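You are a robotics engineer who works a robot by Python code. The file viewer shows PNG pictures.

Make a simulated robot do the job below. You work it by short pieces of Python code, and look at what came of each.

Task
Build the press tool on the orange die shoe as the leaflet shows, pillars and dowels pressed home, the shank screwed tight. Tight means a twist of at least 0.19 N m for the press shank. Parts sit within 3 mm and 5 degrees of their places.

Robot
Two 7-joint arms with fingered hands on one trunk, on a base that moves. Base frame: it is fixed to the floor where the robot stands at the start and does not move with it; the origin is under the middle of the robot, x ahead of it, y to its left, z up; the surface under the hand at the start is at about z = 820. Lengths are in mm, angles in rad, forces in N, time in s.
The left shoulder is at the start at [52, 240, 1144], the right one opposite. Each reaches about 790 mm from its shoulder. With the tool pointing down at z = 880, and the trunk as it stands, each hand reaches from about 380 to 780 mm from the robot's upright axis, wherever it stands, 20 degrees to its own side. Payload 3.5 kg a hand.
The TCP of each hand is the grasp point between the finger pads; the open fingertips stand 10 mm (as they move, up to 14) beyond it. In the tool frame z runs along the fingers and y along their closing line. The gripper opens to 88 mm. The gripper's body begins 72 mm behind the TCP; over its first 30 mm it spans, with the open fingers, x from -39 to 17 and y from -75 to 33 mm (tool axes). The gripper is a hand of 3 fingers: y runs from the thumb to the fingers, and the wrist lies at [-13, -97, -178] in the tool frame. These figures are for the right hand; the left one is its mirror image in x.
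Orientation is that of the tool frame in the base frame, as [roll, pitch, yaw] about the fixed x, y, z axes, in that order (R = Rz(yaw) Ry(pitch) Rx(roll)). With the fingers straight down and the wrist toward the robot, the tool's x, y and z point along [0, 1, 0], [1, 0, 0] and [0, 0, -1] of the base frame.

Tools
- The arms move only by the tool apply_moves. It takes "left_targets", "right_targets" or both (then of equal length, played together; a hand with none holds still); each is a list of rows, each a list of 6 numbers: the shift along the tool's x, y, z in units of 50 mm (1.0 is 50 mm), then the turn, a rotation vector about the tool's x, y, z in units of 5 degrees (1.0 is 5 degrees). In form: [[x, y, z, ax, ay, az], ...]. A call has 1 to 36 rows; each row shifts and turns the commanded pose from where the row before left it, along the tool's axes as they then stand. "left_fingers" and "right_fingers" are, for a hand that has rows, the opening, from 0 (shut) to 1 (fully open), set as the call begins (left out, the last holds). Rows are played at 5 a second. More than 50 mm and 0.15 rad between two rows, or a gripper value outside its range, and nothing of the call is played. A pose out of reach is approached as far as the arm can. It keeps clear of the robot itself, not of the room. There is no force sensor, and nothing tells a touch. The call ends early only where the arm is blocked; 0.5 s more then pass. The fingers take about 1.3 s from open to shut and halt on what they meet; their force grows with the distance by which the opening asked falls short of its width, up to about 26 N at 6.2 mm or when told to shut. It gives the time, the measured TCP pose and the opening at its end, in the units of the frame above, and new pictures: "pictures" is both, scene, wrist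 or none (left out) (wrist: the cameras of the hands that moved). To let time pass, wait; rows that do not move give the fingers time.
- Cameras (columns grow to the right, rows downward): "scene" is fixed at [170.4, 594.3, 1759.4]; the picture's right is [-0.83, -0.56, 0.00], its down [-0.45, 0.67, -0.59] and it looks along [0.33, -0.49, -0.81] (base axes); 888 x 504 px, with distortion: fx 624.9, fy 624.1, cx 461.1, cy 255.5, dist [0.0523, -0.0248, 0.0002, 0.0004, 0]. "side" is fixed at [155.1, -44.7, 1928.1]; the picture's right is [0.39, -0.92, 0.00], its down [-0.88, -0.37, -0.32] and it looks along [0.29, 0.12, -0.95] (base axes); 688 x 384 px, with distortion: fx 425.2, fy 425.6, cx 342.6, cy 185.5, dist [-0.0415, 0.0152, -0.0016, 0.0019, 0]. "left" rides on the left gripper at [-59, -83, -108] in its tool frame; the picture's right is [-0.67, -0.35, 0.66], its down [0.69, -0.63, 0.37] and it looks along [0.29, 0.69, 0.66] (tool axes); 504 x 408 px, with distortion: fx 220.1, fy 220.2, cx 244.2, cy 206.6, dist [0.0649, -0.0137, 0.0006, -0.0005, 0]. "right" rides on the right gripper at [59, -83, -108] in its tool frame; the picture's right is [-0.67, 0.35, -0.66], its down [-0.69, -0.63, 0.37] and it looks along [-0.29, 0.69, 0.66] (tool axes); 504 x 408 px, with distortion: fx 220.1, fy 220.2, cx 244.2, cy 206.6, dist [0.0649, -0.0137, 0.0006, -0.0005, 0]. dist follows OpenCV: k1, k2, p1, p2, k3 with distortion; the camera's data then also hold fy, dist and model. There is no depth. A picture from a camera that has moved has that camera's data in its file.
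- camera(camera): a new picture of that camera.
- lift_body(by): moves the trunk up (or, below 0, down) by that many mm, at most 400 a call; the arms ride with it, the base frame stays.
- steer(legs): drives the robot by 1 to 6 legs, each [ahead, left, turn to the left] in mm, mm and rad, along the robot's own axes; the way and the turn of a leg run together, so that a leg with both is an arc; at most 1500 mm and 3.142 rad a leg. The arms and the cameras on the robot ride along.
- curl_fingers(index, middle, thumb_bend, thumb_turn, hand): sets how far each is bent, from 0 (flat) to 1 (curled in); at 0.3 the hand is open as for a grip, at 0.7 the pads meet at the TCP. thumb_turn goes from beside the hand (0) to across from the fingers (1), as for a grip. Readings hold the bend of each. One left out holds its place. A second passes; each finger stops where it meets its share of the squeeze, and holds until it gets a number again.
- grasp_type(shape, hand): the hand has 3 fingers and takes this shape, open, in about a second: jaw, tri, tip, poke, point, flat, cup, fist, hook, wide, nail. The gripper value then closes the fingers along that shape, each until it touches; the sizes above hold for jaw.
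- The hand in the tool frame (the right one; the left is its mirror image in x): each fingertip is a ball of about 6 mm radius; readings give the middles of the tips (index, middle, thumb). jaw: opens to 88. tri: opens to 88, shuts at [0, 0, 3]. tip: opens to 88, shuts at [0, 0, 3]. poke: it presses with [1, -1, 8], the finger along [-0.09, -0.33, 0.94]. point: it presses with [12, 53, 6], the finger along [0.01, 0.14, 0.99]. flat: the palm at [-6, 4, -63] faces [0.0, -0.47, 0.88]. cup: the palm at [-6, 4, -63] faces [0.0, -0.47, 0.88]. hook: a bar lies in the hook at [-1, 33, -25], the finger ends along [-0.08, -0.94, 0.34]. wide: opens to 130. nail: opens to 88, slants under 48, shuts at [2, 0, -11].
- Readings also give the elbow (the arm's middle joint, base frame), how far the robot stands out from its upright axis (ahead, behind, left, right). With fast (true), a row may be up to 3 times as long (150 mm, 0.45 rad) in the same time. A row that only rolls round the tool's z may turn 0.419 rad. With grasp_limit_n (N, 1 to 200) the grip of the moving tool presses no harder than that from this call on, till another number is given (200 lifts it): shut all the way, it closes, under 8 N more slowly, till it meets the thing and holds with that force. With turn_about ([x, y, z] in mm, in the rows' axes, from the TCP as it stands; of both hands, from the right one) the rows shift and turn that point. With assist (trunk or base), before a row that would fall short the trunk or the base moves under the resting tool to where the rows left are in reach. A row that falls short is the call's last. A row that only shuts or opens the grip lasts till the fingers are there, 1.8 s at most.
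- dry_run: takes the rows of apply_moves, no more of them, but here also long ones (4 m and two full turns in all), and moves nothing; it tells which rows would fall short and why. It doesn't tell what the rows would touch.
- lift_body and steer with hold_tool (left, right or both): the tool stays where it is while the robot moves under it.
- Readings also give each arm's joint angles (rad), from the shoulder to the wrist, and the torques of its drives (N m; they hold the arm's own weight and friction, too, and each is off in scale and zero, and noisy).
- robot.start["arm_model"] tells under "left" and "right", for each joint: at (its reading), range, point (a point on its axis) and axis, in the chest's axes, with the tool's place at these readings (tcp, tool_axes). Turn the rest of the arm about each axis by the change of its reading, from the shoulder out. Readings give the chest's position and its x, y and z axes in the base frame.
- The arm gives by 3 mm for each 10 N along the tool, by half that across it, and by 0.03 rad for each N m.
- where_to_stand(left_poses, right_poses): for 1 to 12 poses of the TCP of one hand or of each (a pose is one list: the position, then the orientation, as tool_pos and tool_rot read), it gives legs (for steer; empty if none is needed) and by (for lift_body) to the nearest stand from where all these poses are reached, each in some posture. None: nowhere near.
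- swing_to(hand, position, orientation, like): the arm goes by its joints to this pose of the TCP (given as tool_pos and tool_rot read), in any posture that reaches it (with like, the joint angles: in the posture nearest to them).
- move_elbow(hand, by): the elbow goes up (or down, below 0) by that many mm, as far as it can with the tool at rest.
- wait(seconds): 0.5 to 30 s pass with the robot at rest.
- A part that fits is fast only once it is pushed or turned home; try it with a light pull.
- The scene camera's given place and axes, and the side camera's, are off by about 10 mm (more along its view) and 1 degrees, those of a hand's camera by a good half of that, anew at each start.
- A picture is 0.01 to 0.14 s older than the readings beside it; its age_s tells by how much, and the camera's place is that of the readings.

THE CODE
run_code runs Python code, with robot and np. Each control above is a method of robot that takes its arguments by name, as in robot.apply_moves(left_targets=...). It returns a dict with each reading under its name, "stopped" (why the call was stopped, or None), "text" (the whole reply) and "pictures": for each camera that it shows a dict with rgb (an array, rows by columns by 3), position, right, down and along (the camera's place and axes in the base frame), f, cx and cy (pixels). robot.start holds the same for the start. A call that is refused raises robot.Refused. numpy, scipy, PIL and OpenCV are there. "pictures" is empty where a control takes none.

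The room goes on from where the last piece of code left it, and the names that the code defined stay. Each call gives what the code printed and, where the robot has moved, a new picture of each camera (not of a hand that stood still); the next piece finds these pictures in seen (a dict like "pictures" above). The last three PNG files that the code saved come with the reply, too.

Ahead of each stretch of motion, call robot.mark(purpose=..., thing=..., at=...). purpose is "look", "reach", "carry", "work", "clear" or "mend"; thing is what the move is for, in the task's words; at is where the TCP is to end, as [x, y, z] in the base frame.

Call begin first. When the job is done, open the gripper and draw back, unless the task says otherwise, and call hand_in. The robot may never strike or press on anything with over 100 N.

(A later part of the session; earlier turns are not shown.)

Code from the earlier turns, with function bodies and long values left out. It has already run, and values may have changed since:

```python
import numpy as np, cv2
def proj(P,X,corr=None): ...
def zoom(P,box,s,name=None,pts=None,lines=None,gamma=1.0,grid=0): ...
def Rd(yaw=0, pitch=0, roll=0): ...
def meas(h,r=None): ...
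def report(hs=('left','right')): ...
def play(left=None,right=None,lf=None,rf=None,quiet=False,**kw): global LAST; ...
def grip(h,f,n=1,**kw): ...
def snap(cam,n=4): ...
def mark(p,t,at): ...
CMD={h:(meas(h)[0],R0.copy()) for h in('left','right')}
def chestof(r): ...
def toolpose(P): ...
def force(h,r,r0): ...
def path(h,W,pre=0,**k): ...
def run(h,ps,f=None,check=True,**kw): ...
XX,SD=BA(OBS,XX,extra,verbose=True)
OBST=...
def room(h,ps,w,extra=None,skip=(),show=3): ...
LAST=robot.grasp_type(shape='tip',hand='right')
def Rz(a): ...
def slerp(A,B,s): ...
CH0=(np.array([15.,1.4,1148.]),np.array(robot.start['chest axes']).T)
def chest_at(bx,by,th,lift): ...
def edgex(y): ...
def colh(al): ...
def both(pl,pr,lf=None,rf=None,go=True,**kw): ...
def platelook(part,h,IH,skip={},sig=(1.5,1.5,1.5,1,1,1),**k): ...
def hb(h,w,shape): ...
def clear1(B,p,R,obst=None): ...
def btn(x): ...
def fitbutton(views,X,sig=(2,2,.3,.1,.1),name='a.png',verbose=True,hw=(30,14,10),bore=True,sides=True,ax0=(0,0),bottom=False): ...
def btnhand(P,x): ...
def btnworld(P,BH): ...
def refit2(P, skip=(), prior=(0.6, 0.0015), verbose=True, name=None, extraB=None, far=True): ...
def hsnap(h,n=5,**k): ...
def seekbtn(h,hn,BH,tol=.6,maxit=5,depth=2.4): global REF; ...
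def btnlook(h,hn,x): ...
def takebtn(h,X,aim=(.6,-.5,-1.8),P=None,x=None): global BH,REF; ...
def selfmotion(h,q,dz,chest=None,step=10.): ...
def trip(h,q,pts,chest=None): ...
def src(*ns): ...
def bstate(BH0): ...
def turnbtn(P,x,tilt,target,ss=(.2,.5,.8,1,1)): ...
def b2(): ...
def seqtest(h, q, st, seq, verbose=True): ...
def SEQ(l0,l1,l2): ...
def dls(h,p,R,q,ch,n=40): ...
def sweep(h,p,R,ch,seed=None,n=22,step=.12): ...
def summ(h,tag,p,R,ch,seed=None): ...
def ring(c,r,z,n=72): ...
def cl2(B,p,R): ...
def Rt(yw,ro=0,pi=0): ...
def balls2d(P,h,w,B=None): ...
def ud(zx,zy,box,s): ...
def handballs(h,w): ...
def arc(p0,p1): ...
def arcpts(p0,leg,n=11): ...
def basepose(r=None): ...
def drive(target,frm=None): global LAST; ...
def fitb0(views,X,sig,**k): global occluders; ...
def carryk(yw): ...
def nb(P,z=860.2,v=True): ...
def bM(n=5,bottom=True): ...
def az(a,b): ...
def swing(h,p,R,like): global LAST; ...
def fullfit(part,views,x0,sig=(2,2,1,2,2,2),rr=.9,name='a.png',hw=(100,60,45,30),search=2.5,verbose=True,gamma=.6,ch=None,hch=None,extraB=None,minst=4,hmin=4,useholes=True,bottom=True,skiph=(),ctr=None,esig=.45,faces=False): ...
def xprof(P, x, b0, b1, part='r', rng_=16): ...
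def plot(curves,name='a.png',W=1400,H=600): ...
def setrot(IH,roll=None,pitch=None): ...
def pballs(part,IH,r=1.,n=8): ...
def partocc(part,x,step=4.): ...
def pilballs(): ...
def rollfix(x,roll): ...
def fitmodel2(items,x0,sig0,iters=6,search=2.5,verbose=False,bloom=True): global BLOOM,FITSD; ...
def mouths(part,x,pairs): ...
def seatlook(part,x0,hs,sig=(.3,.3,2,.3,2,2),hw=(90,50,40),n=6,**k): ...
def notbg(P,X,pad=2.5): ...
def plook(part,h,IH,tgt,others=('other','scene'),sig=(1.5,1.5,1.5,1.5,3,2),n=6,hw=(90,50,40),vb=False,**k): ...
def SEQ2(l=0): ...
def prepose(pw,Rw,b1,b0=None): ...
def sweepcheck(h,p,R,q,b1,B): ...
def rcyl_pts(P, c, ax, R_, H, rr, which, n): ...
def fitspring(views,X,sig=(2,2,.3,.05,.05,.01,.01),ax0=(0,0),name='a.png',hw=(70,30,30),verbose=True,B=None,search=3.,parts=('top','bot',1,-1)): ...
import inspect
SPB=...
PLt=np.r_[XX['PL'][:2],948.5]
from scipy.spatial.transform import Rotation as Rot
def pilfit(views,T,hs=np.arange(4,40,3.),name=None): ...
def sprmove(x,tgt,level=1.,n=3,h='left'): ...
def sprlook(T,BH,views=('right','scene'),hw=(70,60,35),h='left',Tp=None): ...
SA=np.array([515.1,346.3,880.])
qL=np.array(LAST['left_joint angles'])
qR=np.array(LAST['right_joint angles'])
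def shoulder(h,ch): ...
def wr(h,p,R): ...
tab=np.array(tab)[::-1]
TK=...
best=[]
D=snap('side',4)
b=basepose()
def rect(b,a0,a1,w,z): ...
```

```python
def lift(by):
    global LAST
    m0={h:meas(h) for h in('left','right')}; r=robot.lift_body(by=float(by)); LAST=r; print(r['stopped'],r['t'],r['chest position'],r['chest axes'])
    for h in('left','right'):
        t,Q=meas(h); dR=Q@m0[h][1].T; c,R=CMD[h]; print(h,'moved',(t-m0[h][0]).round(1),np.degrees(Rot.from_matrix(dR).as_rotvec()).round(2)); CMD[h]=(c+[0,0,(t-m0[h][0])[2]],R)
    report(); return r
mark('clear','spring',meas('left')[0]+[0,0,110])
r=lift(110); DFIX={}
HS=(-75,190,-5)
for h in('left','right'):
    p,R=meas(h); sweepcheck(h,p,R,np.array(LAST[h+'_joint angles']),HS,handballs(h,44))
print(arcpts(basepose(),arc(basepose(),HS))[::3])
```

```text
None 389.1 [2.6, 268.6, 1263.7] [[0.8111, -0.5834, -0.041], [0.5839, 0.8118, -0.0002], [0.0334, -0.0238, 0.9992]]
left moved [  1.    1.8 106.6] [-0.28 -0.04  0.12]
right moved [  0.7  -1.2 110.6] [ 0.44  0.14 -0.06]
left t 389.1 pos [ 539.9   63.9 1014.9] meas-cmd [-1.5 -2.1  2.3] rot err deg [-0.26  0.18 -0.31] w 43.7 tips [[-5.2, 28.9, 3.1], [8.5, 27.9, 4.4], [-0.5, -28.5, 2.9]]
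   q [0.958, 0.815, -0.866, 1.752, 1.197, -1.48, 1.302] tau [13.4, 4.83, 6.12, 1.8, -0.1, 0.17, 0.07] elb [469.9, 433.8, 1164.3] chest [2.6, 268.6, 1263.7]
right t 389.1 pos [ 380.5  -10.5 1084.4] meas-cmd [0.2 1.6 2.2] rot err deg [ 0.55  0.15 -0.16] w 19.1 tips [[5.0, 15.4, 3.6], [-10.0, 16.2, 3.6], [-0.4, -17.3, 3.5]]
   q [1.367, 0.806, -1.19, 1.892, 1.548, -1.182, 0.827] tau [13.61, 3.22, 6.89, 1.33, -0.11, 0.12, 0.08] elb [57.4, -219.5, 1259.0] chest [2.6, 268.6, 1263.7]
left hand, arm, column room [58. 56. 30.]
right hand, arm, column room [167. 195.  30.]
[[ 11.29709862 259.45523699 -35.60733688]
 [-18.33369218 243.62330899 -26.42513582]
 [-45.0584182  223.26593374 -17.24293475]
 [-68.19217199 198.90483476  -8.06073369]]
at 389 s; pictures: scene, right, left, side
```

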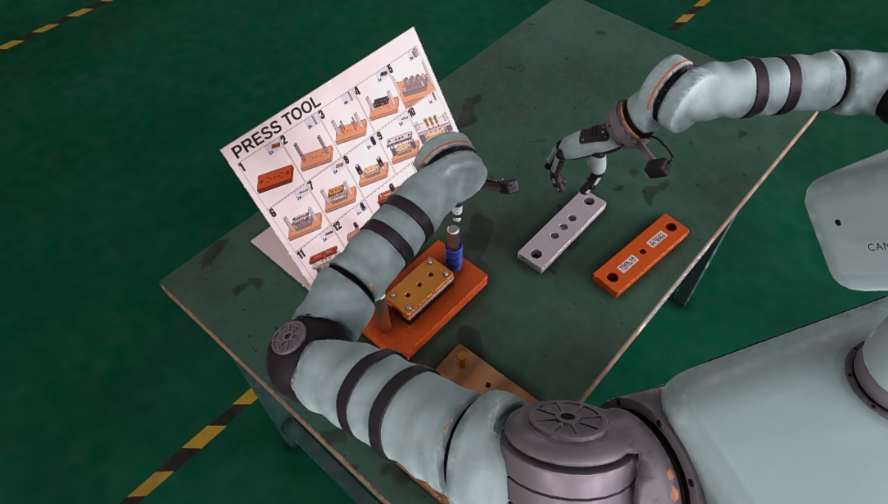

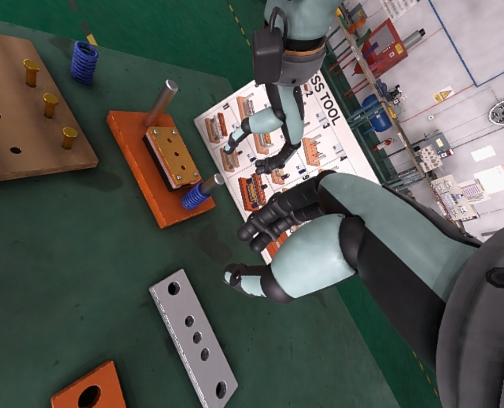

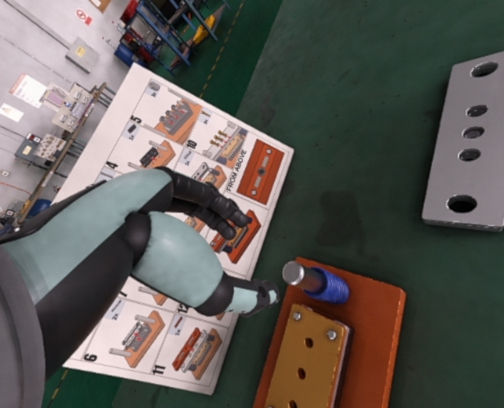

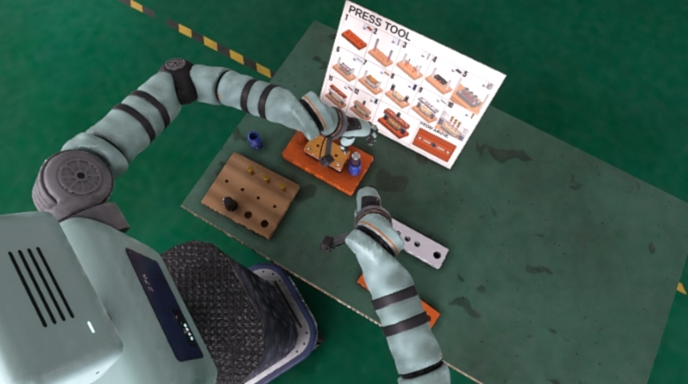

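```python
b=basepose(); c_,A_=chestof(LAST); CH0old=CH0; CH0=(Rz(-b[2])@(c_-np.r_[b[:2],0]),Rz(-b[2])@A_); print(CH0)
qL=np.array(LAST['left_joint angles']); qR=np.array(LAST['right_joint angles'])
best=[]
for th in range(-15,11,5):
    ch=chest_at(0,0,th,0); s0={h:shoulder(h,ch) for h in TK}
    for bx in range(-120,20,10):
      for by in range(100,231,10):
        col=(edgex(by)-bx)*.991-colh(th+7.7)
        if col<20: continue
        q4=[np.interp(np.linalg.norm(wr(h,*v)-s0[h]-[bx,by,0]),*tab.T) for h in TK for v in TK[h].values()]
        best.append((min(2.51-max(q4),(min(q4)-.45)*.6),bx,by,th,round(col),np.round(q4,2)))
best.sort(key=lambda a:-a[0])
for b in best[:6]: print(round(b[0],2),b[1:])
HS=(-42,190,-5); ch=chest_at(*HS,0)
for h in TK:
    for k,v in TK[h].items(): print('   ',h,summ(h,k,*v,ch,qL if h=='left' else qR)[0])
for h in('left','right'):
    p,R=meas(h); sweepcheck(h,p,R,np.array(LAST[h+'_joint angles']),HS,handballs(h,44))
```

```text
(array([ -12.45411185,    2.26828087, 1263.7       ]), array([[ 0.99911781,  0.00153934,  0.04101202],
       [-0.00154084,  0.99997804,  0.00011829],
       [-0.041     , -0.0002    ,  0.9992    ]]))
0.29 (-50, 190, -5, 99, array([1.61, 1.75, 2.06, 2.13, 0.93, 1.06, 1.47, 1.64, 1.34, 1.15, 1.78, 1.92, 0.95, 2.12, 2.21]))
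0.29 (-30, 190, 0, 74, array([1.76, 1.9 , 2.15, 2.22, 1.22, 1.32, 1.47, 1.64, 1.33, 1.14, 1.78, 1.91, 0.93, 2.12, 2.21]))
0.29 (-40, 170, 0, 81, array([1.74, 1.88, 2.15, 2.22, 1.11, 1.21, 1.42, 1.59, 1.31, 1.11, 1.75, 1.88, 0.93, 2.09, 2.18]))
0.28 (-50, 140, 0, 87, array([1.72, 1.86, 2.16, 2.23, 0.92, 1.05, 1.36, 1.54, 1.28, 1.09, 1.71, 1.84, 0.95, 2.05, 2.14]))
0.28 (-50, 150, 0, 89, array([1.72, 1.86, 2.15, 2.22, 0.96, 1.09, 1.36, 1.54, 1.27, 1.08, 1.71, 1.84, 0.92, 2.06, 2.14]))
0.28 (-20, 210, 0, 67, array([1.77, 1.91, 2.14, 2.21, 1.33, 1.42, 1.51, 1.68, 1.35, 1.16, 1.8 , 1.94, 0.92, 2.14, 2.23]))
    right hold: m0.61 j3 q4=1.65 q7=2.1 ez-292..9
    right holdup: m0.73 j4 q4=1.79 q7=1.8 ez-289..46
    right top: m0.41 j4 q4=2.10 q7=2.4 ez-291..-2
    right topup: m0.35 j4 q4=2.16 q7=2.2 ez-292..23
    right pl: m0.65 j2 q4=1.00 q7=1.8 ez-191..20
    right plH: m0.73 j2 q4=1.12 q7=1.7 ez-184..63
    left spA: m0.82 j3 q4=1.51 q7=1.3 ez-267..28
    left spAup: m0.82 j4 q4=1.69 q7=1.0 ez-253..99
    left PLh: m1.11 j4 q4=1.40 q7=1.0 ez-197..121
    left PLl: m0.90 j3 q4=1.22 q7=1.1 ez-222..36
    left pu3: m0.70 j4 q4=1.81 q7=1.5 ez-293..33
    left pu3up: m0.56 j4 q4=1.95 q7=1.2 ez-287..83
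    left ppl: m0.75 j2 q4=1.03 q7=0.9 ez-191..28
    left sh: m0.37 j4 q4=2.15 q7=1.5 ez-302..30
    left shup: m0.28 j4 q4=2.24 q7=1.3 ez-302..59
left hand, arm, column room [ 57. 204.  30.]
right hand, arm, column room [157. 315.  30.]
at 389 s; pictures: none, as the robot has not moved
```

```python
mark('reach','spring',[515,346,880])
r=drive(HS); print(r['chest position'])
S=snap('scene',4); D=snap('side',4); P=snap('left',4); PRr=snap('right',4)
x=fitspring([P,PRr,D],SA,sig=(3,3,.3,.05,.05,.01,.01),hw=(50,30,20))
```

```text
leg [-26.255 -84.724   0.535]
None t 391.1 base [-42.5 188.3  -5.5]
left t 391.1 pos [ 514.   282.3 1013.8] meas-cmd [-0.2 -2.5  2.3] rot err deg [-0.32  0.03 -0.31] w 43.7 tips [[-5.2, 28.9, 3.1], [8.5, 27.9, 4.4], [-0.5, -28.5, 2.9]]
   q [0.96, 0.817, -0.866, 1.752, 1.201, -1.482, 1.302] tau [13.19, 4.88, 6.0, 1.85, -0.14, 0.17, 0.08] elb [266.3, 565.1, 1162.6] chest [-54.4, 191.5, 1261.5]
right t 391.1 pos [ 411.6  139.2 1084. ] meas-cmd [-0.7  1.5  2.2] rot err deg [ 0.4   0.41 -0.16] w 19.1 tips [[5.0, 15.4, 3.6], [-10.0, 16.2, 3.6], [-0.4, -17.3, 3.5]]
   q [1.37, 0.805, -1.19, 1.894, 1.548, -1.183, 0.831] tau [13.46, 3.48, 6.63, 1.28, -0.23, 0.14, 0.1] elb [236.6, -205.7, 1260.2] chest [-54.4, 191.5, 1261.5]
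[-54.4, 191.5, 1261.5]
spring [515.32 346.37 879.99  -0.    -0.    15.05  60.2 ] sd [0.14 0.14 0.27 0.05 0.05 0.01 0.01] [('le', 96), ('ri', 96), ('si', 8)] [-0.12 -0.01 -0.17]
at 391 s; pictures: scene, right, left, side, a.png
```

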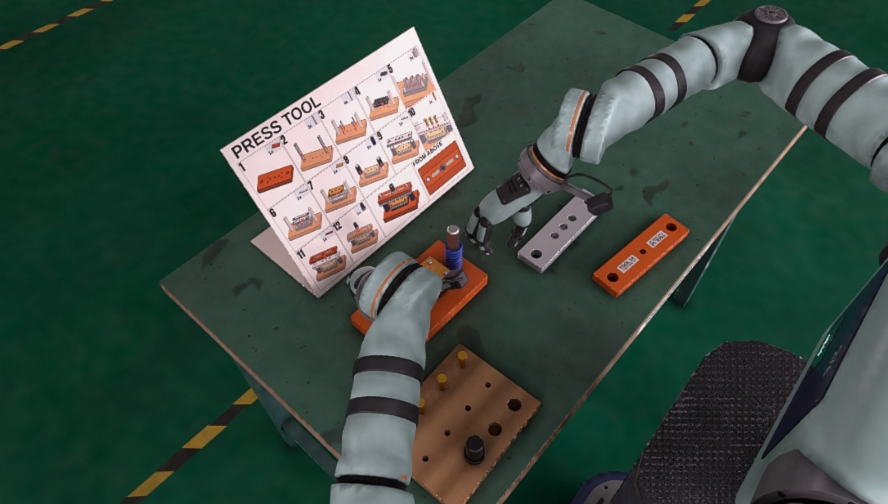

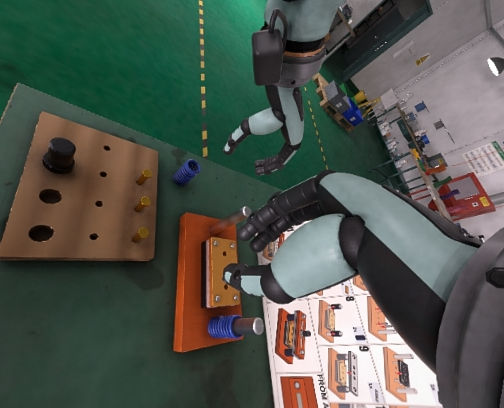

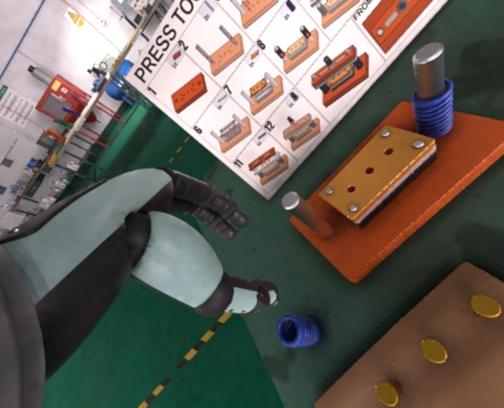

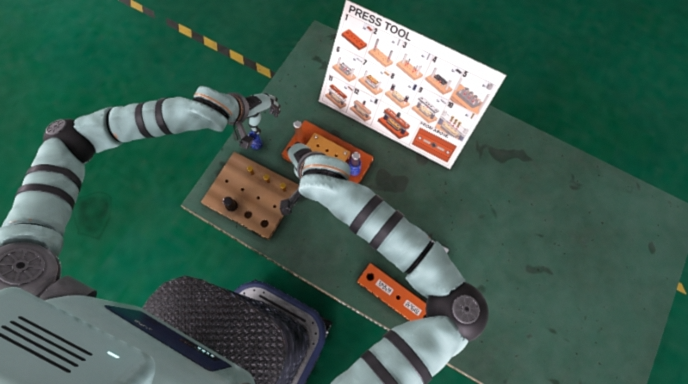

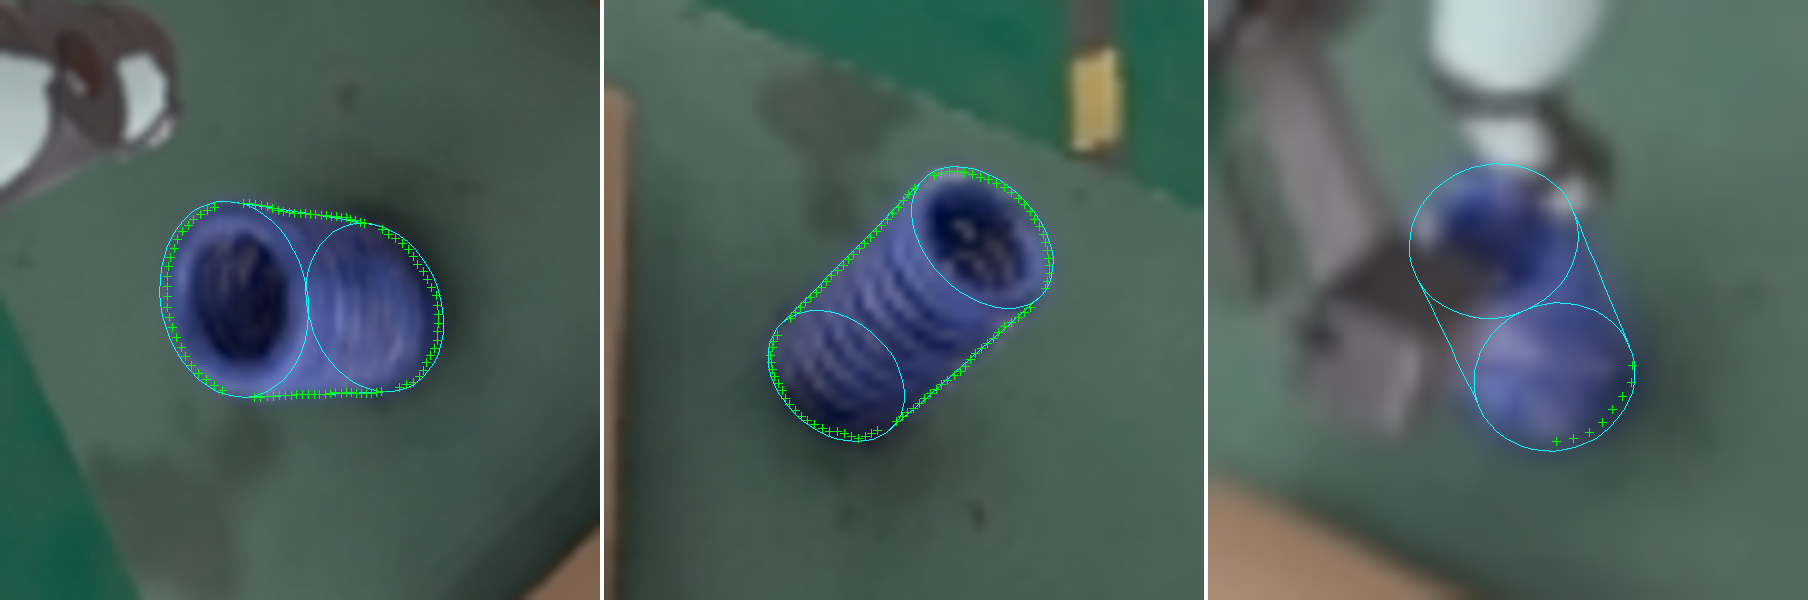

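```python
SA=x[:3].copy(); mark('reach','spring',SA+[0,0,-4])
c,R=CMD['left']; Rn=Rd(-35); tg=SA-Rn@[1.,0,14]+[1,3.5,1]
pl=path('left',[(tg+[0,-6,60],slerp(R,Rn,.85),40),(tg,Rn)],v=36); room('left',pl,50)
c,R=CMD['right']; pr=path('right',[((440,30,1015),Rd(25))],v=36); room('right',pr,20)
r=both(pl,pr,lf=.62)
P=snap('left',4); PRr=snap('right',4); x=fitspring([P,PRr],SA,sig=(2,2,.3,.05,.05,.01,.01),hw=(60,30)); print(btnhand(P,x[:5]))
x=fitspring([P],SA,sig=(2,2,.3,.05,.05,.01,.01),name=None); print(btnhand(P,x[:5]))
```

```text
room [('spA', 12.7), ('pilL', 59.7), ('pu3', 67.0)]
room [('pilR', 95.1), ('spR', 123.3), ('DNR', 155.3)]
left t 393.6 pos [514.3 345.8 898.3] meas-cmd [-1.4 -3.3  3.3] rot err deg [-0.4   0.03 -0.51] w 55.1 tips [[-5.1, 33.4, 3.3], [9.1, 32.9, 3.7], [-0.4, -34.2, 2.6]]
   q [0.737, 0.866, -0.876, 1.538, 1.21, -0.949, 0.482] tau [12.3, 5.92, 5.57, 2.01, 0.06, 0.35, 0.03] elb [221.4, 599.8, 1126.4] chest [-55.0, 191.1, 1262.7]
right t 393.6 pos [ 439.2   35.3 1015.7] meas-cmd [-0.8  5.3  0.7] rot err deg [0.72 0.5  0.05] w 19.1 tips [[5.0, 15.4, 3.6], [-10.0, 16.2, 3.6], [-0.4, -17.3, 3.5]]
   q [1.175, 0.967, -1.211, 1.906, 1.271, -1.141, 1.105] tau [13.07, 3.51, 6.5, 1.52, -0.28, 0.08, 0.08] elb [191.6, -257.8, 1228.4] chest [-55.0, 191.1, 1262.7]
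spring [516.42 347.46 879.25  -0.     0.    15.05  60.2 ] sd [0.09 0.06 0.13 0.05 0.05 0.01 0.01] [('le', 86), ('ri', 96)] [-0.02 -0.05]
(array([ 2.05722488,  1.49989203, 18.77904545]), array([-0.00540739,  0.00440107, -0.9999757 ]))
spring [515.74 347.46 879.83  -0.01   0.    15.05  60.2 ] sd [0.22 0.06 0.29 0.05 0.05 0.01 0.01] [('le', 86)] [-0.15]
(array([ 1.66116641,  0.93848971, 18.20072159]), array([-0.00542321,  0.00437843, -0.99997571]))
at 394 s; pictures: scene, right, left, side, a.png
```

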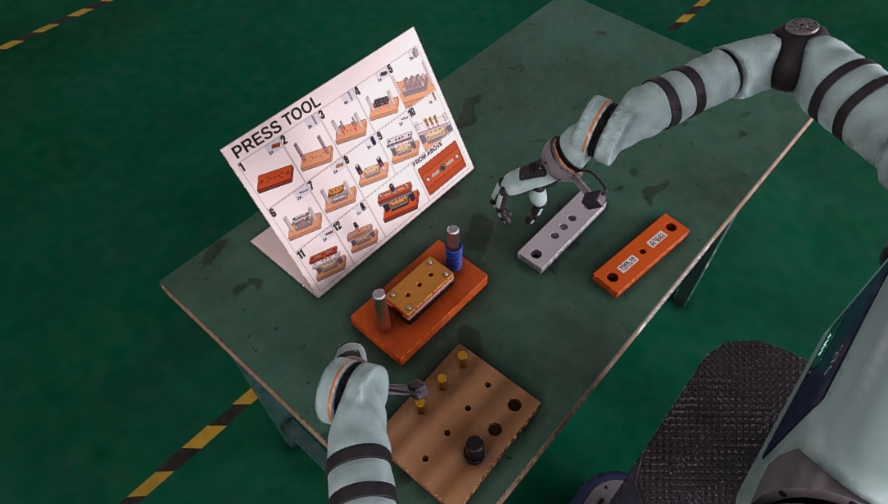

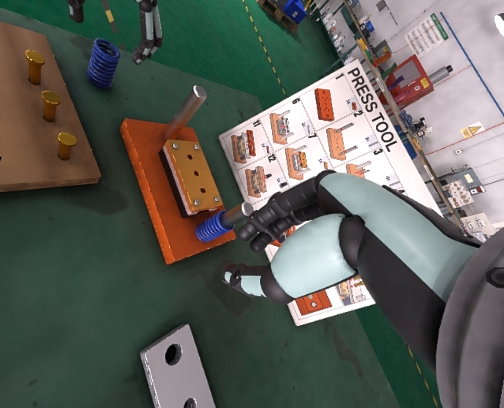

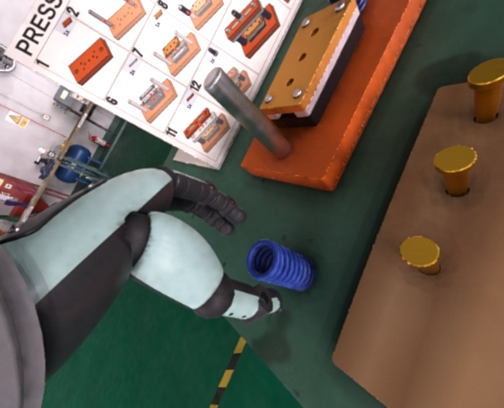

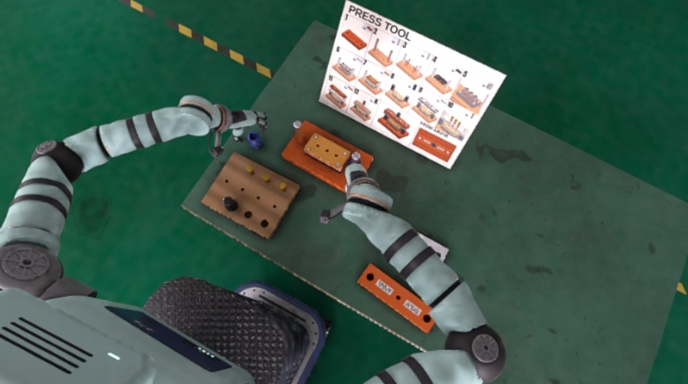

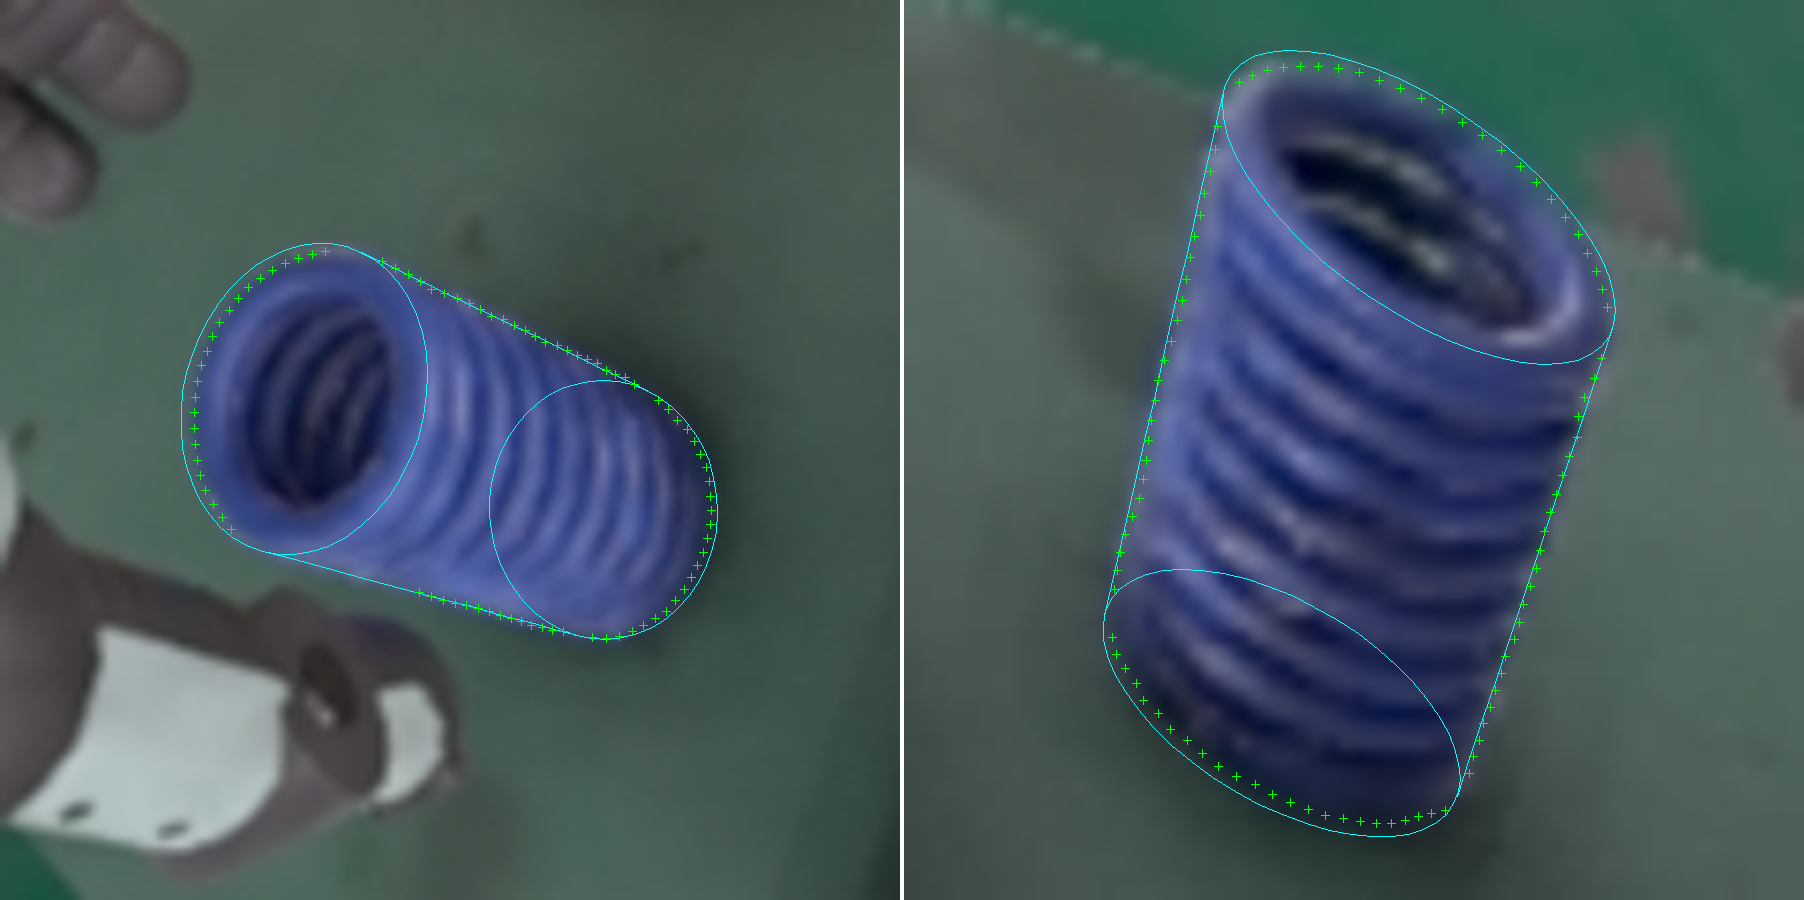

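```python
PRr=refit2(snap('right',8)); DFIX={'right':PRr['d'].copy()}
t,Q=toolpose(P); dt=Q@(btnhand(P,x[:5])[0]-np.array([.8,0,-4])); c,R=CMD['left']
r=play(left=[(c+np.r_[dt[:2],dt[2]*.35],R),(c+np.r_[dt[:2],dt[2]*.75],R),(c+dt,R)],lf=.5)
P=snap('left',4); x=fitspring([P],SA,sig=(2,2,.3,.05,.05,.01,.01),name=None); b_=btnhand(P,x[:5])[0]; print(b_)
if abs(b_[0]-.8)<1.6 and abs(b_[1])<2.5 and -7<b_[2]<-2:
    r=grip('left',0,1,grasp_limit_n=10); mark('carry','spring',[563.6,231.4,1005])
    c,R=CMD['left']; r=play(left=[(c+[0,0,z],R) for z in(5,12,20)])
    P=snap('left',4); PRr=snap('right',4); t,Q=toolpose(P); x=fitspring([P,PRr],t+Q@b_,sig=(2,2,1.,6,6,.01,.01),hw=(70,30)); BH=btnhand(P,x[:5]); print(BH)
```

```text
refit2 right [-0.56  0.16 -0.17] [-0.02 -0.05 -0.02] ['hL'] [('PL', 0.25)]
left t 394.6 pos [517.2 346.7 876.3] meas-cmd [ 0.2 -2.4  3.5] rot err deg [-0.4   0.03 -0.51] w 43.3 tips [[-5.4, 27.9, 2.9], [8.5, 28.5, 3.2], [0.4, -28.8, 2.2]]
   q [0.721, 0.826, -0.887, 1.468, 1.187, -0.895, 0.428] tau [12.16, 5.7, 5.35, 2.35, 0.0, 0.31, 0.07] elb [223.4, 589.9, 1114.4] chest [-55.0, 191.1, 1262.7]
spring [516.24 347.2  879.88  -0.     0.    15.05  60.2 ] sd [0.24 0.07 0.28 0.05 0.05 0.01 0.01] [('le', 75)] [-0.05]
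[-0.03553216 -0.51635115 -4.20786282]
left t 395.9 pos [517.3 346.8 876.4] meas-cmd [ 0.3 -2.3  3.6] rot err deg [-0.33  0.12 -0.51] w 25.3 tips [[-4.9, 16.9, 2.6], [8.9, 16.7, 2.9], [0.0, -21.7, 2.4]]
   q [0.721, 0.826, -0.887, 1.468, 1.185, -0.895, 0.428] tau [11.88, 5.28, 5.47, 2.24, 0.02, 0.44, 0.06] elb [223.4, 589.9, 1114.4] chest [-54.9, 191.0, 1262.7]
left t 397.0 pos [516.  345.5 895.8] meas-cmd [-1.  -3.6  3. ] rot err deg [-0.33  0.12 -0.51] w 23.0 tips [[-4.9, 17.5, 4.2], [8.9, 16.7, 2.9], [-0.2, -21.0, 2.4]]
   q [0.738, 0.857, -0.876, 1.52, 1.211, -0.944, 0.469] tau [13.03, 5.25, 5.93, 2.09, 0.11, 0.52, 0.01] elb [222.5, 592.1, 1121.0] chest [-54.9, 191.1, 1262.7]
spring [514.88 346.44 899.89  -0.49  -1.69  15.05  60.2 ] sd [0.19 0.14 0.14 0.47 0.33 0.01 0.01] [('le', 74), ('ri', 86)] [ 0.02 -0.14]
(array([-0.09441224, -1.59779202, -4.16884998]), array([-0.0228166 ,  0.0079246 , -0.99970826]))
at 397 s; pictures: scene, left, side, a.png
```

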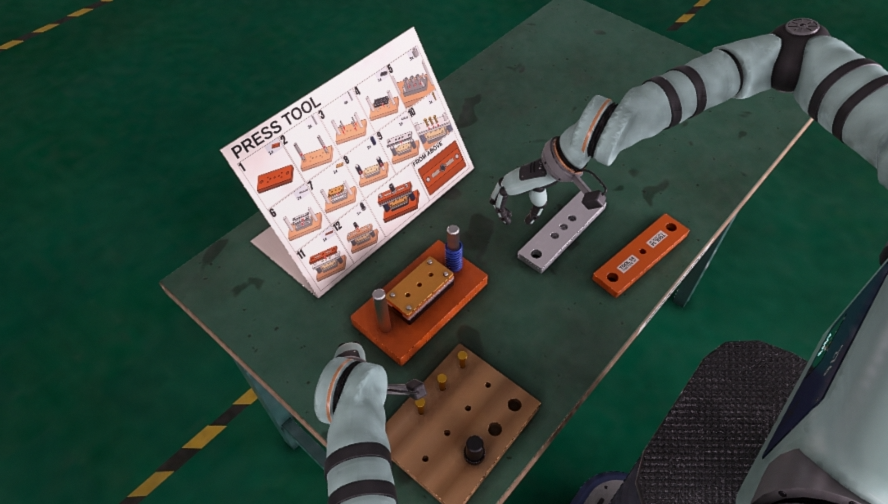

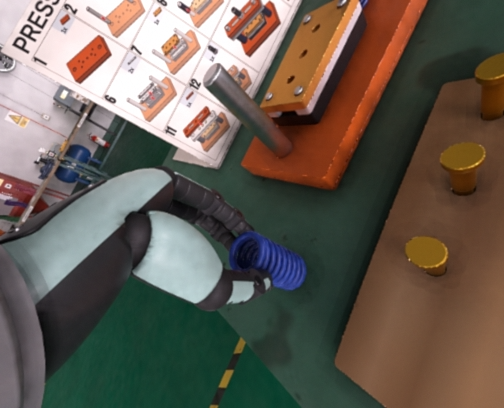

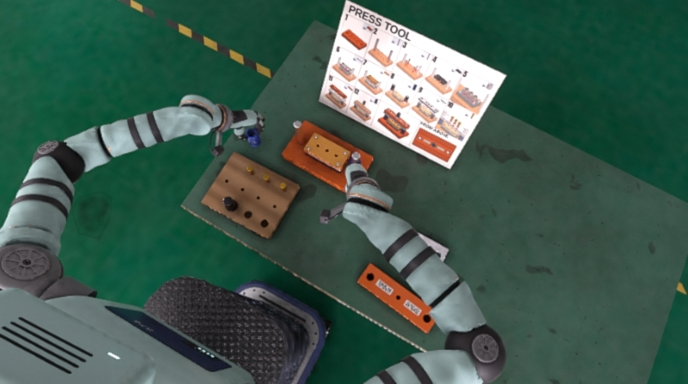

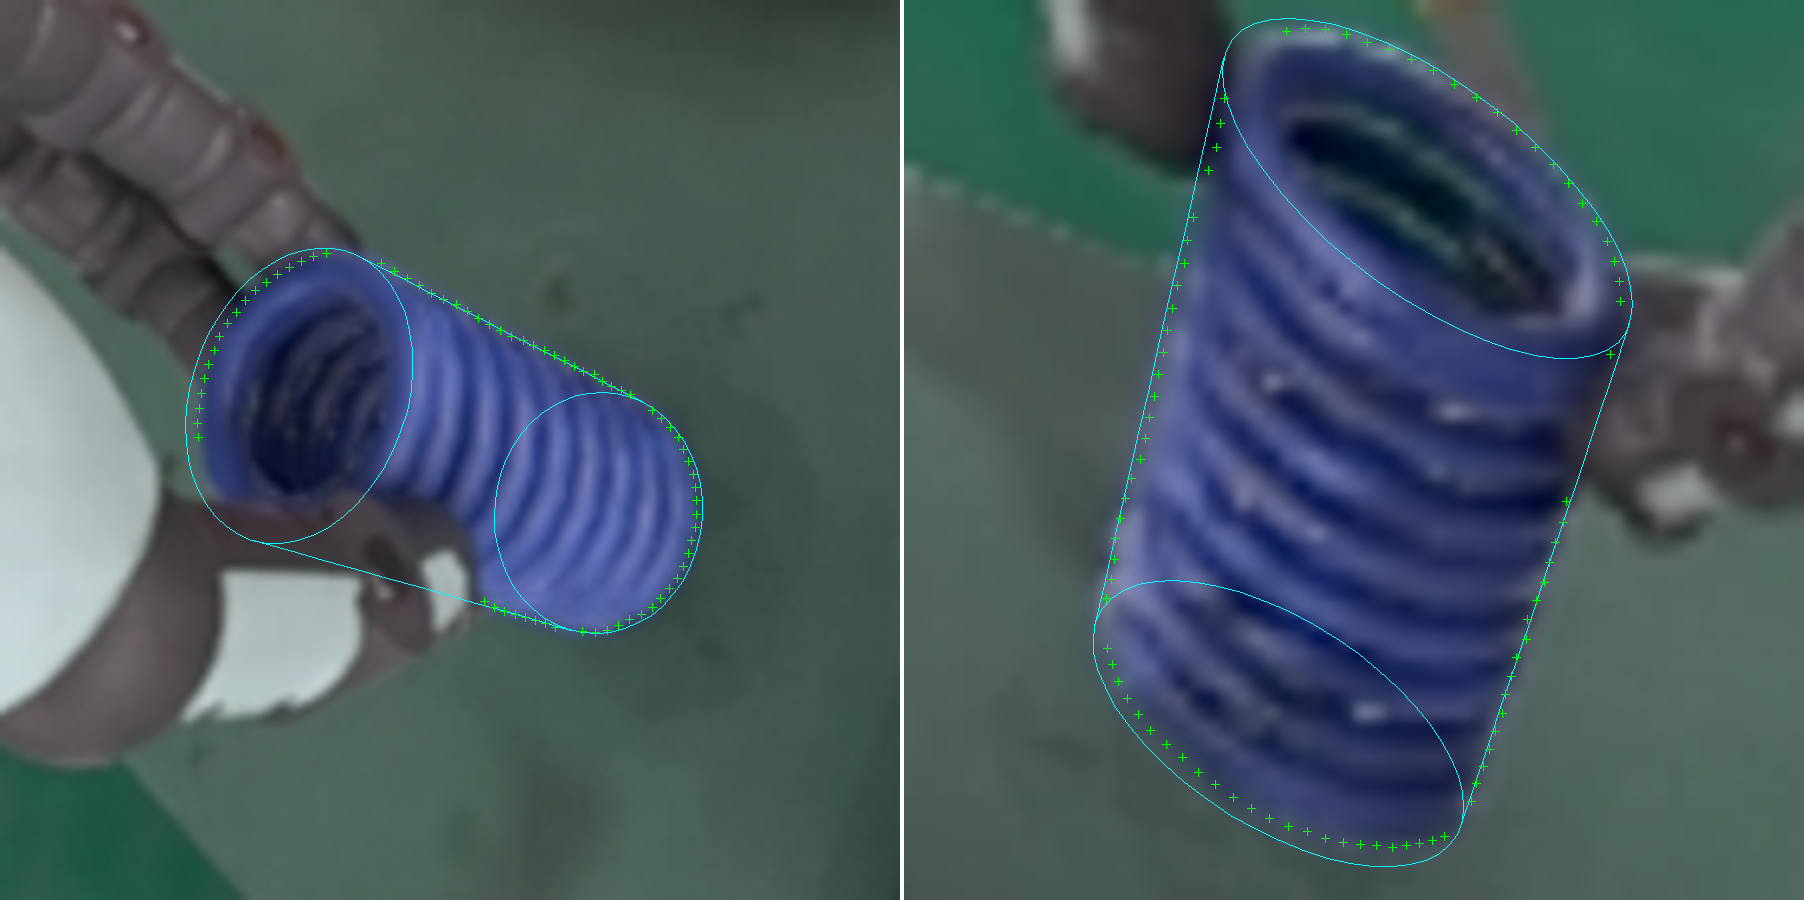

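```python
OBST.pop('spA',None)
c,R=CMD['left']; pm,Qm=meas('left'); cs,ax=btn(x[:5]); dR=Rot.from_rotvec(.7*np.cross(ax,[0,0,1.])).as_matrix(); Rn=dR@R
tg=c+(PLt+[0,0,7]+dR@(pm-(cs-ax*60))-pm)
ps=path('left',[(c+[8,-18,105],Rn,50),(tg+[-6,14,22],Rn,25),(tg,Rn)],v=34); room('left',ps,26,extra=SPB)
r=run('left',ps)
x,dp,BH=sprlook(PLt,BH,views=('right','side'),hw=(70,50,25)); REF=LAST
```

```text
room [('pilL', 3.9), ('pu3', 71.9), ('DFL', 77.6)]
left t 399.7 pos [ 564.4  229.2 1013.1] meas-cmd [-1.2 -4.5  4.7] rot err deg [-0.36 -0.07 -0.51] w 23.0 tips [[-5.2, 15.7, 3.8], [8.9, 16.7, 2.9], [0.1, -21.1, 2.9]]
   q [1.1, 0.651, -0.908, 1.374, 1.339, -1.222, 0.682] tau [15.32, 4.76, 6.13, 2.1, 0.0, 0.47, 0.03] elb [293.5, 508.3, 1173.7] chest [-55.4, 190.3, 1261.6]
spring [ 562.71  229.34 1017.08   -1.29   -0.41   15.05   60.2 ] sd [0.21 0.13 0.13 0.52 0.3  0.01 0.01] [('le', 74), ('ri', 85), ('si', 40)] [-0.06 -0.09 -0.03]
in hand [array([-0.789, -2.091, -3.919]), array([-0.028,  0.001, -1.   ])] pillar [0.5 0.3] [0.2  0.08] bottom rel [-0.58 -2.11  8.59] top rel [-1.35 -2.36 68.58]
at 400 s; pictures: scene, left, side, a.png
```

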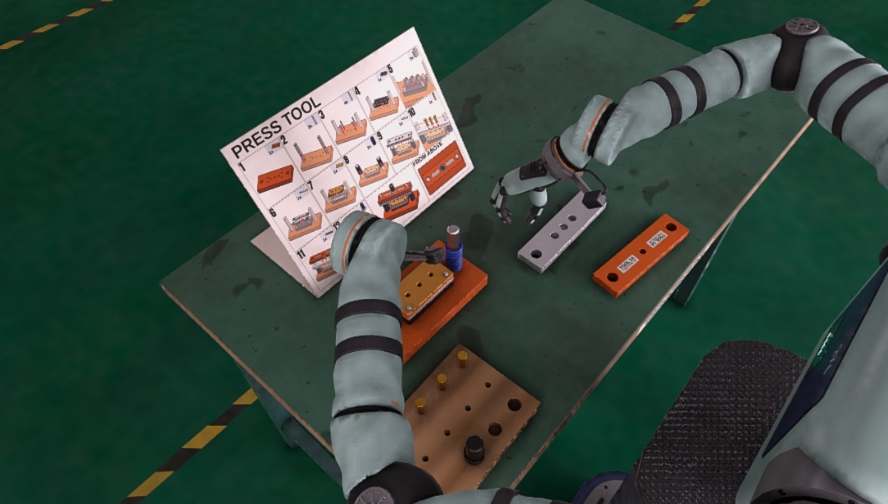

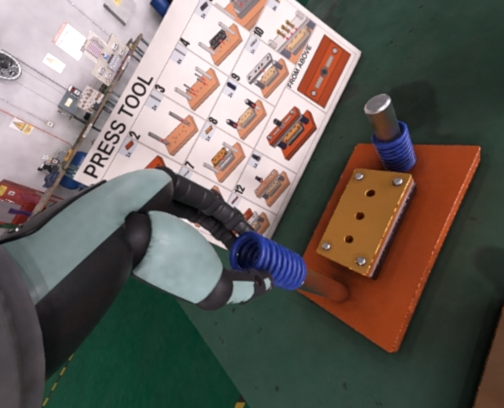

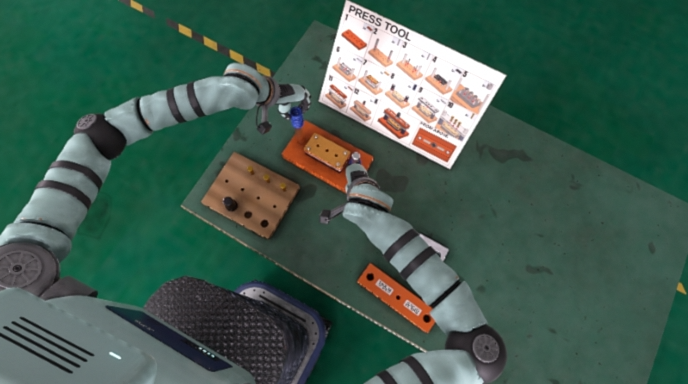

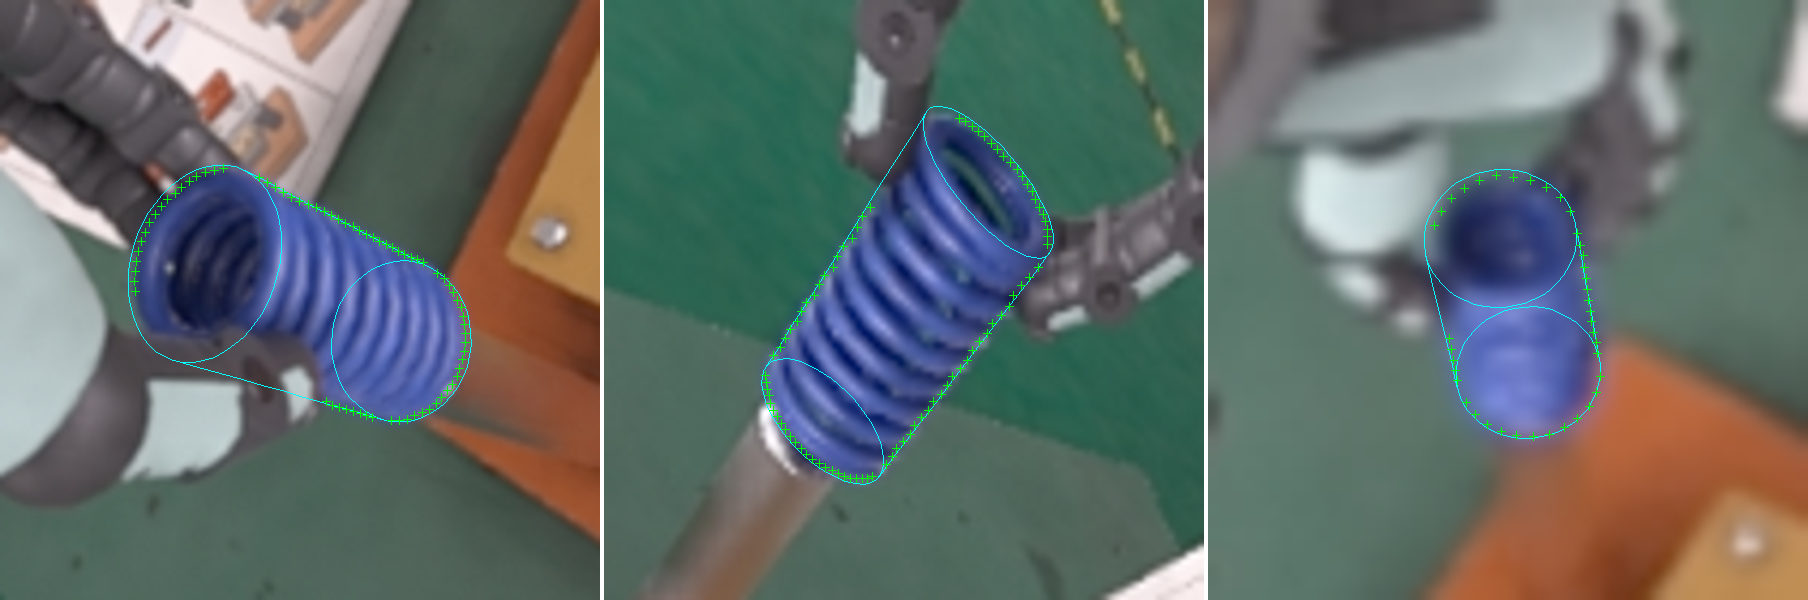

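```python
r=sprmove(x,PLt+np.r_[dp,2.],level=0)
x,dp,BH=sprlook(PLt,BH,views=('right','side'),hw=(70,50,25)); REF=LAST
```

```text
left t 400.6 pos [ 564.3  232.1 1006. ] meas-cmd [-1.9 -3.7  4.2] rot err deg [-0.36 -0.07 -0.51] w 23.0 tips [[-5.2, 15.7, 3.8], [8.9, 16.7, 2.9], [0.1, -21.1, 2.9]]
   q [1.084, 0.656, -0.908, 1.377, 1.328, -1.208, 0.674] tau [15.15, 3.87, 6.06, 2.05, -0.02, 0.4, 0.08] elb [292.0, 509.5, 1172.4] chest [-55.4, 190.5, 1261.6]
spring [ 561.98  233.37 1010.6    -1.26   -0.07   15.05   60.2 ] sd [0.22 0.13 0.14 0.52 0.3  0.01 0.01] [('le', 74), ('ri', 84), ('si', 39)] [-0.1  -0.11  0.14]
in hand [array([-0.849, -2.204, -4.243]), array([-0.024, -0.   , -1.   ])] pillar [0.83 0.33] [0.2  0.09] bottom rel [-1.65  1.68  2.1 ] top rel [-2.41  1.64 62.1 ]
at 401 s; pictures: scene, left, side, a.png
```

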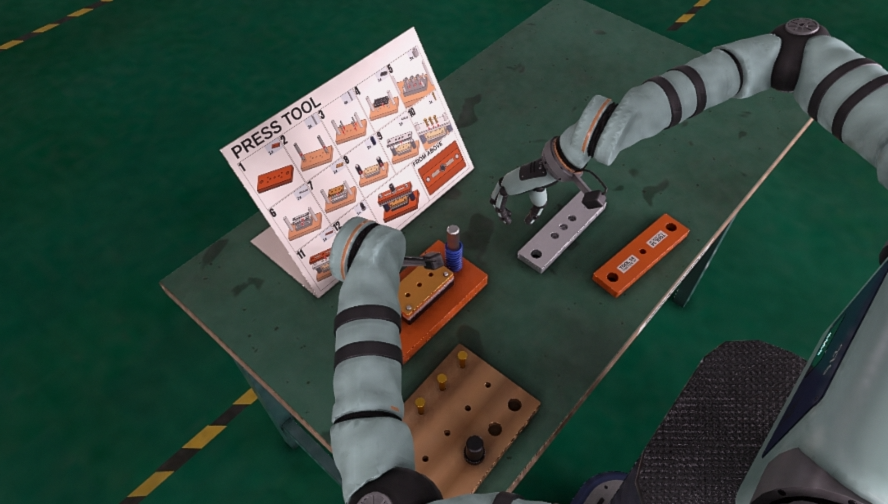

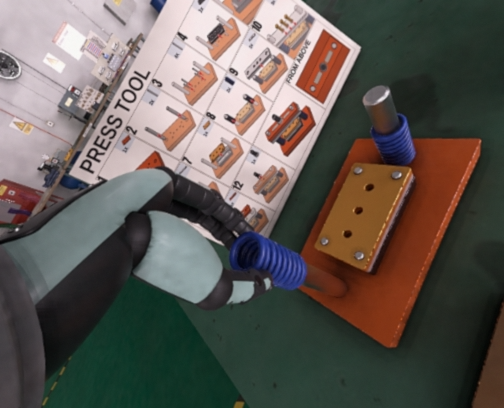

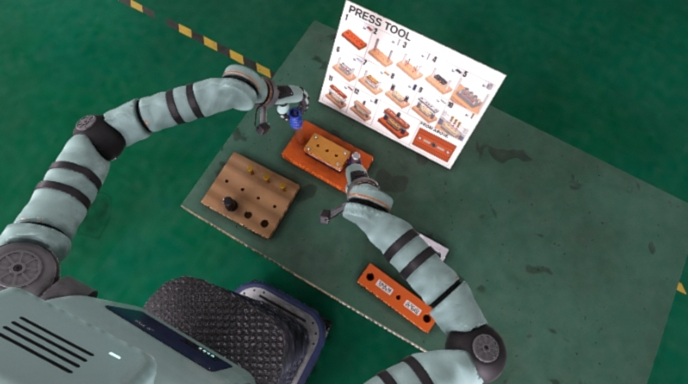

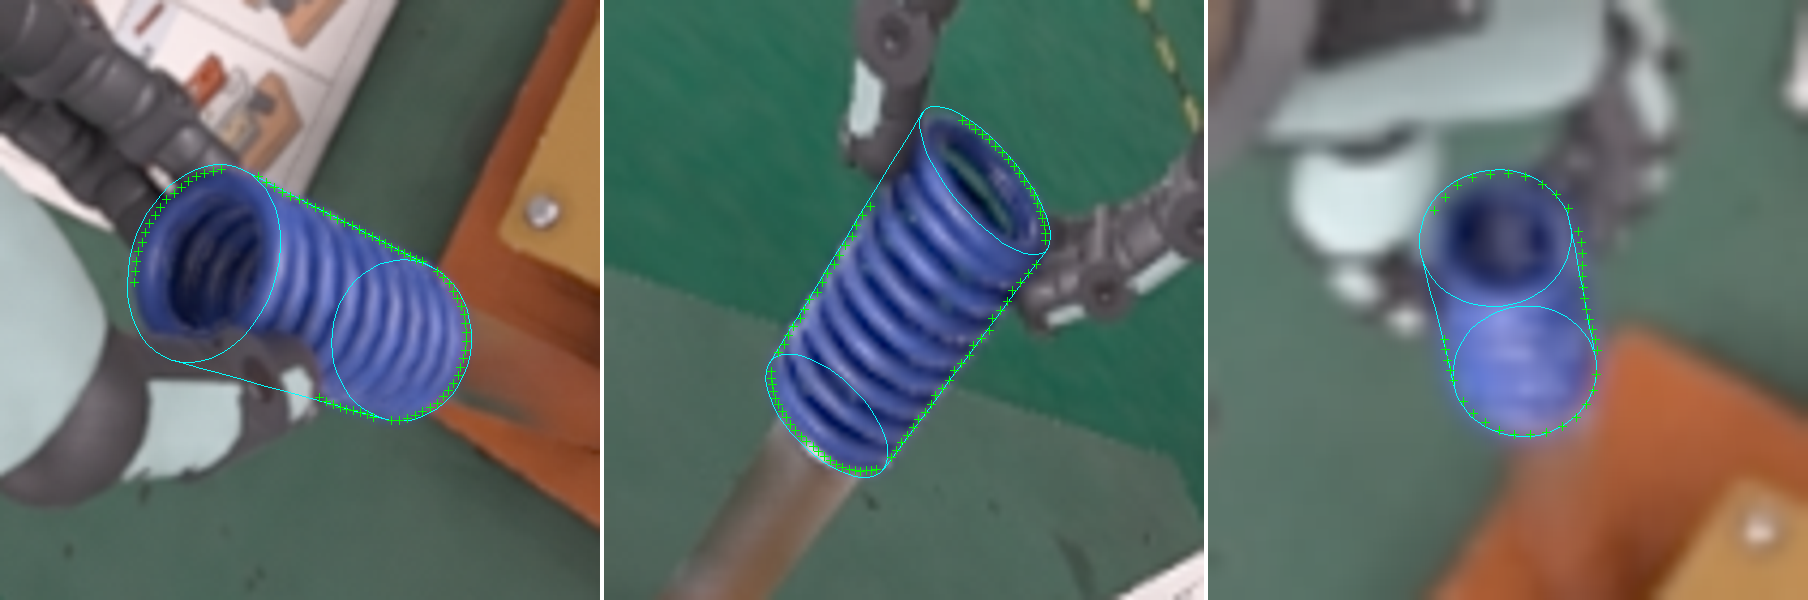

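```python
c,R=CMD['left']; d_=np.array([1.2,-1.1,0]); r=play(left=[(c+d_-[0,0,z],R) for z in(0,1,3,5.5,8)]); print(force('left',LAST,REF))
x,dp,BH=sprlook(PLt,BH,views=('right','side'),hw=(70,50,25))
```

```text
left t 402.1 pos [566.2 231.4 998.2] meas-cmd [-1.2 -3.3  4.4] rot err deg [-0.36 -0.07 -0.51] w 23.2 tips [[-4.8, 16.4, 4.2], [10.8, 16.3, 2.8], [-1.5, -19.4, 1.4]]
   q [1.075, 0.644, -0.911, 1.356, 1.316, -1.189, 0.658] tau [15.64, 3.76, 5.76, 1.94, -0.02, 0.4, 0.08] elb [290.3, 509.2, 1168.8] chest [-55.4, 190.4, 1261.6]
[-0.2  0.1  0.1]
spring [ 563.53  231.73 1002.73   -0.8    -0.55   15.05   60.2 ] sd [0.21 0.13 0.14 0.51 0.3  0.01 0.01] [('le', 74), ('ri', 85), ('si', 39)] [-0.11 -0.1   0.08]
in hand [array([-1.57 , -2.139, -4.75 ]), array([-0.026,  0.006, -1.   ])] pillar [ 0.18 -0.02] [0.19 0.08] bottom rel [ 0.27  0.69 -5.76] top rel [-0.21  0.36 54.23]
at 402 s; pictures: scene, left, side, a.png
```

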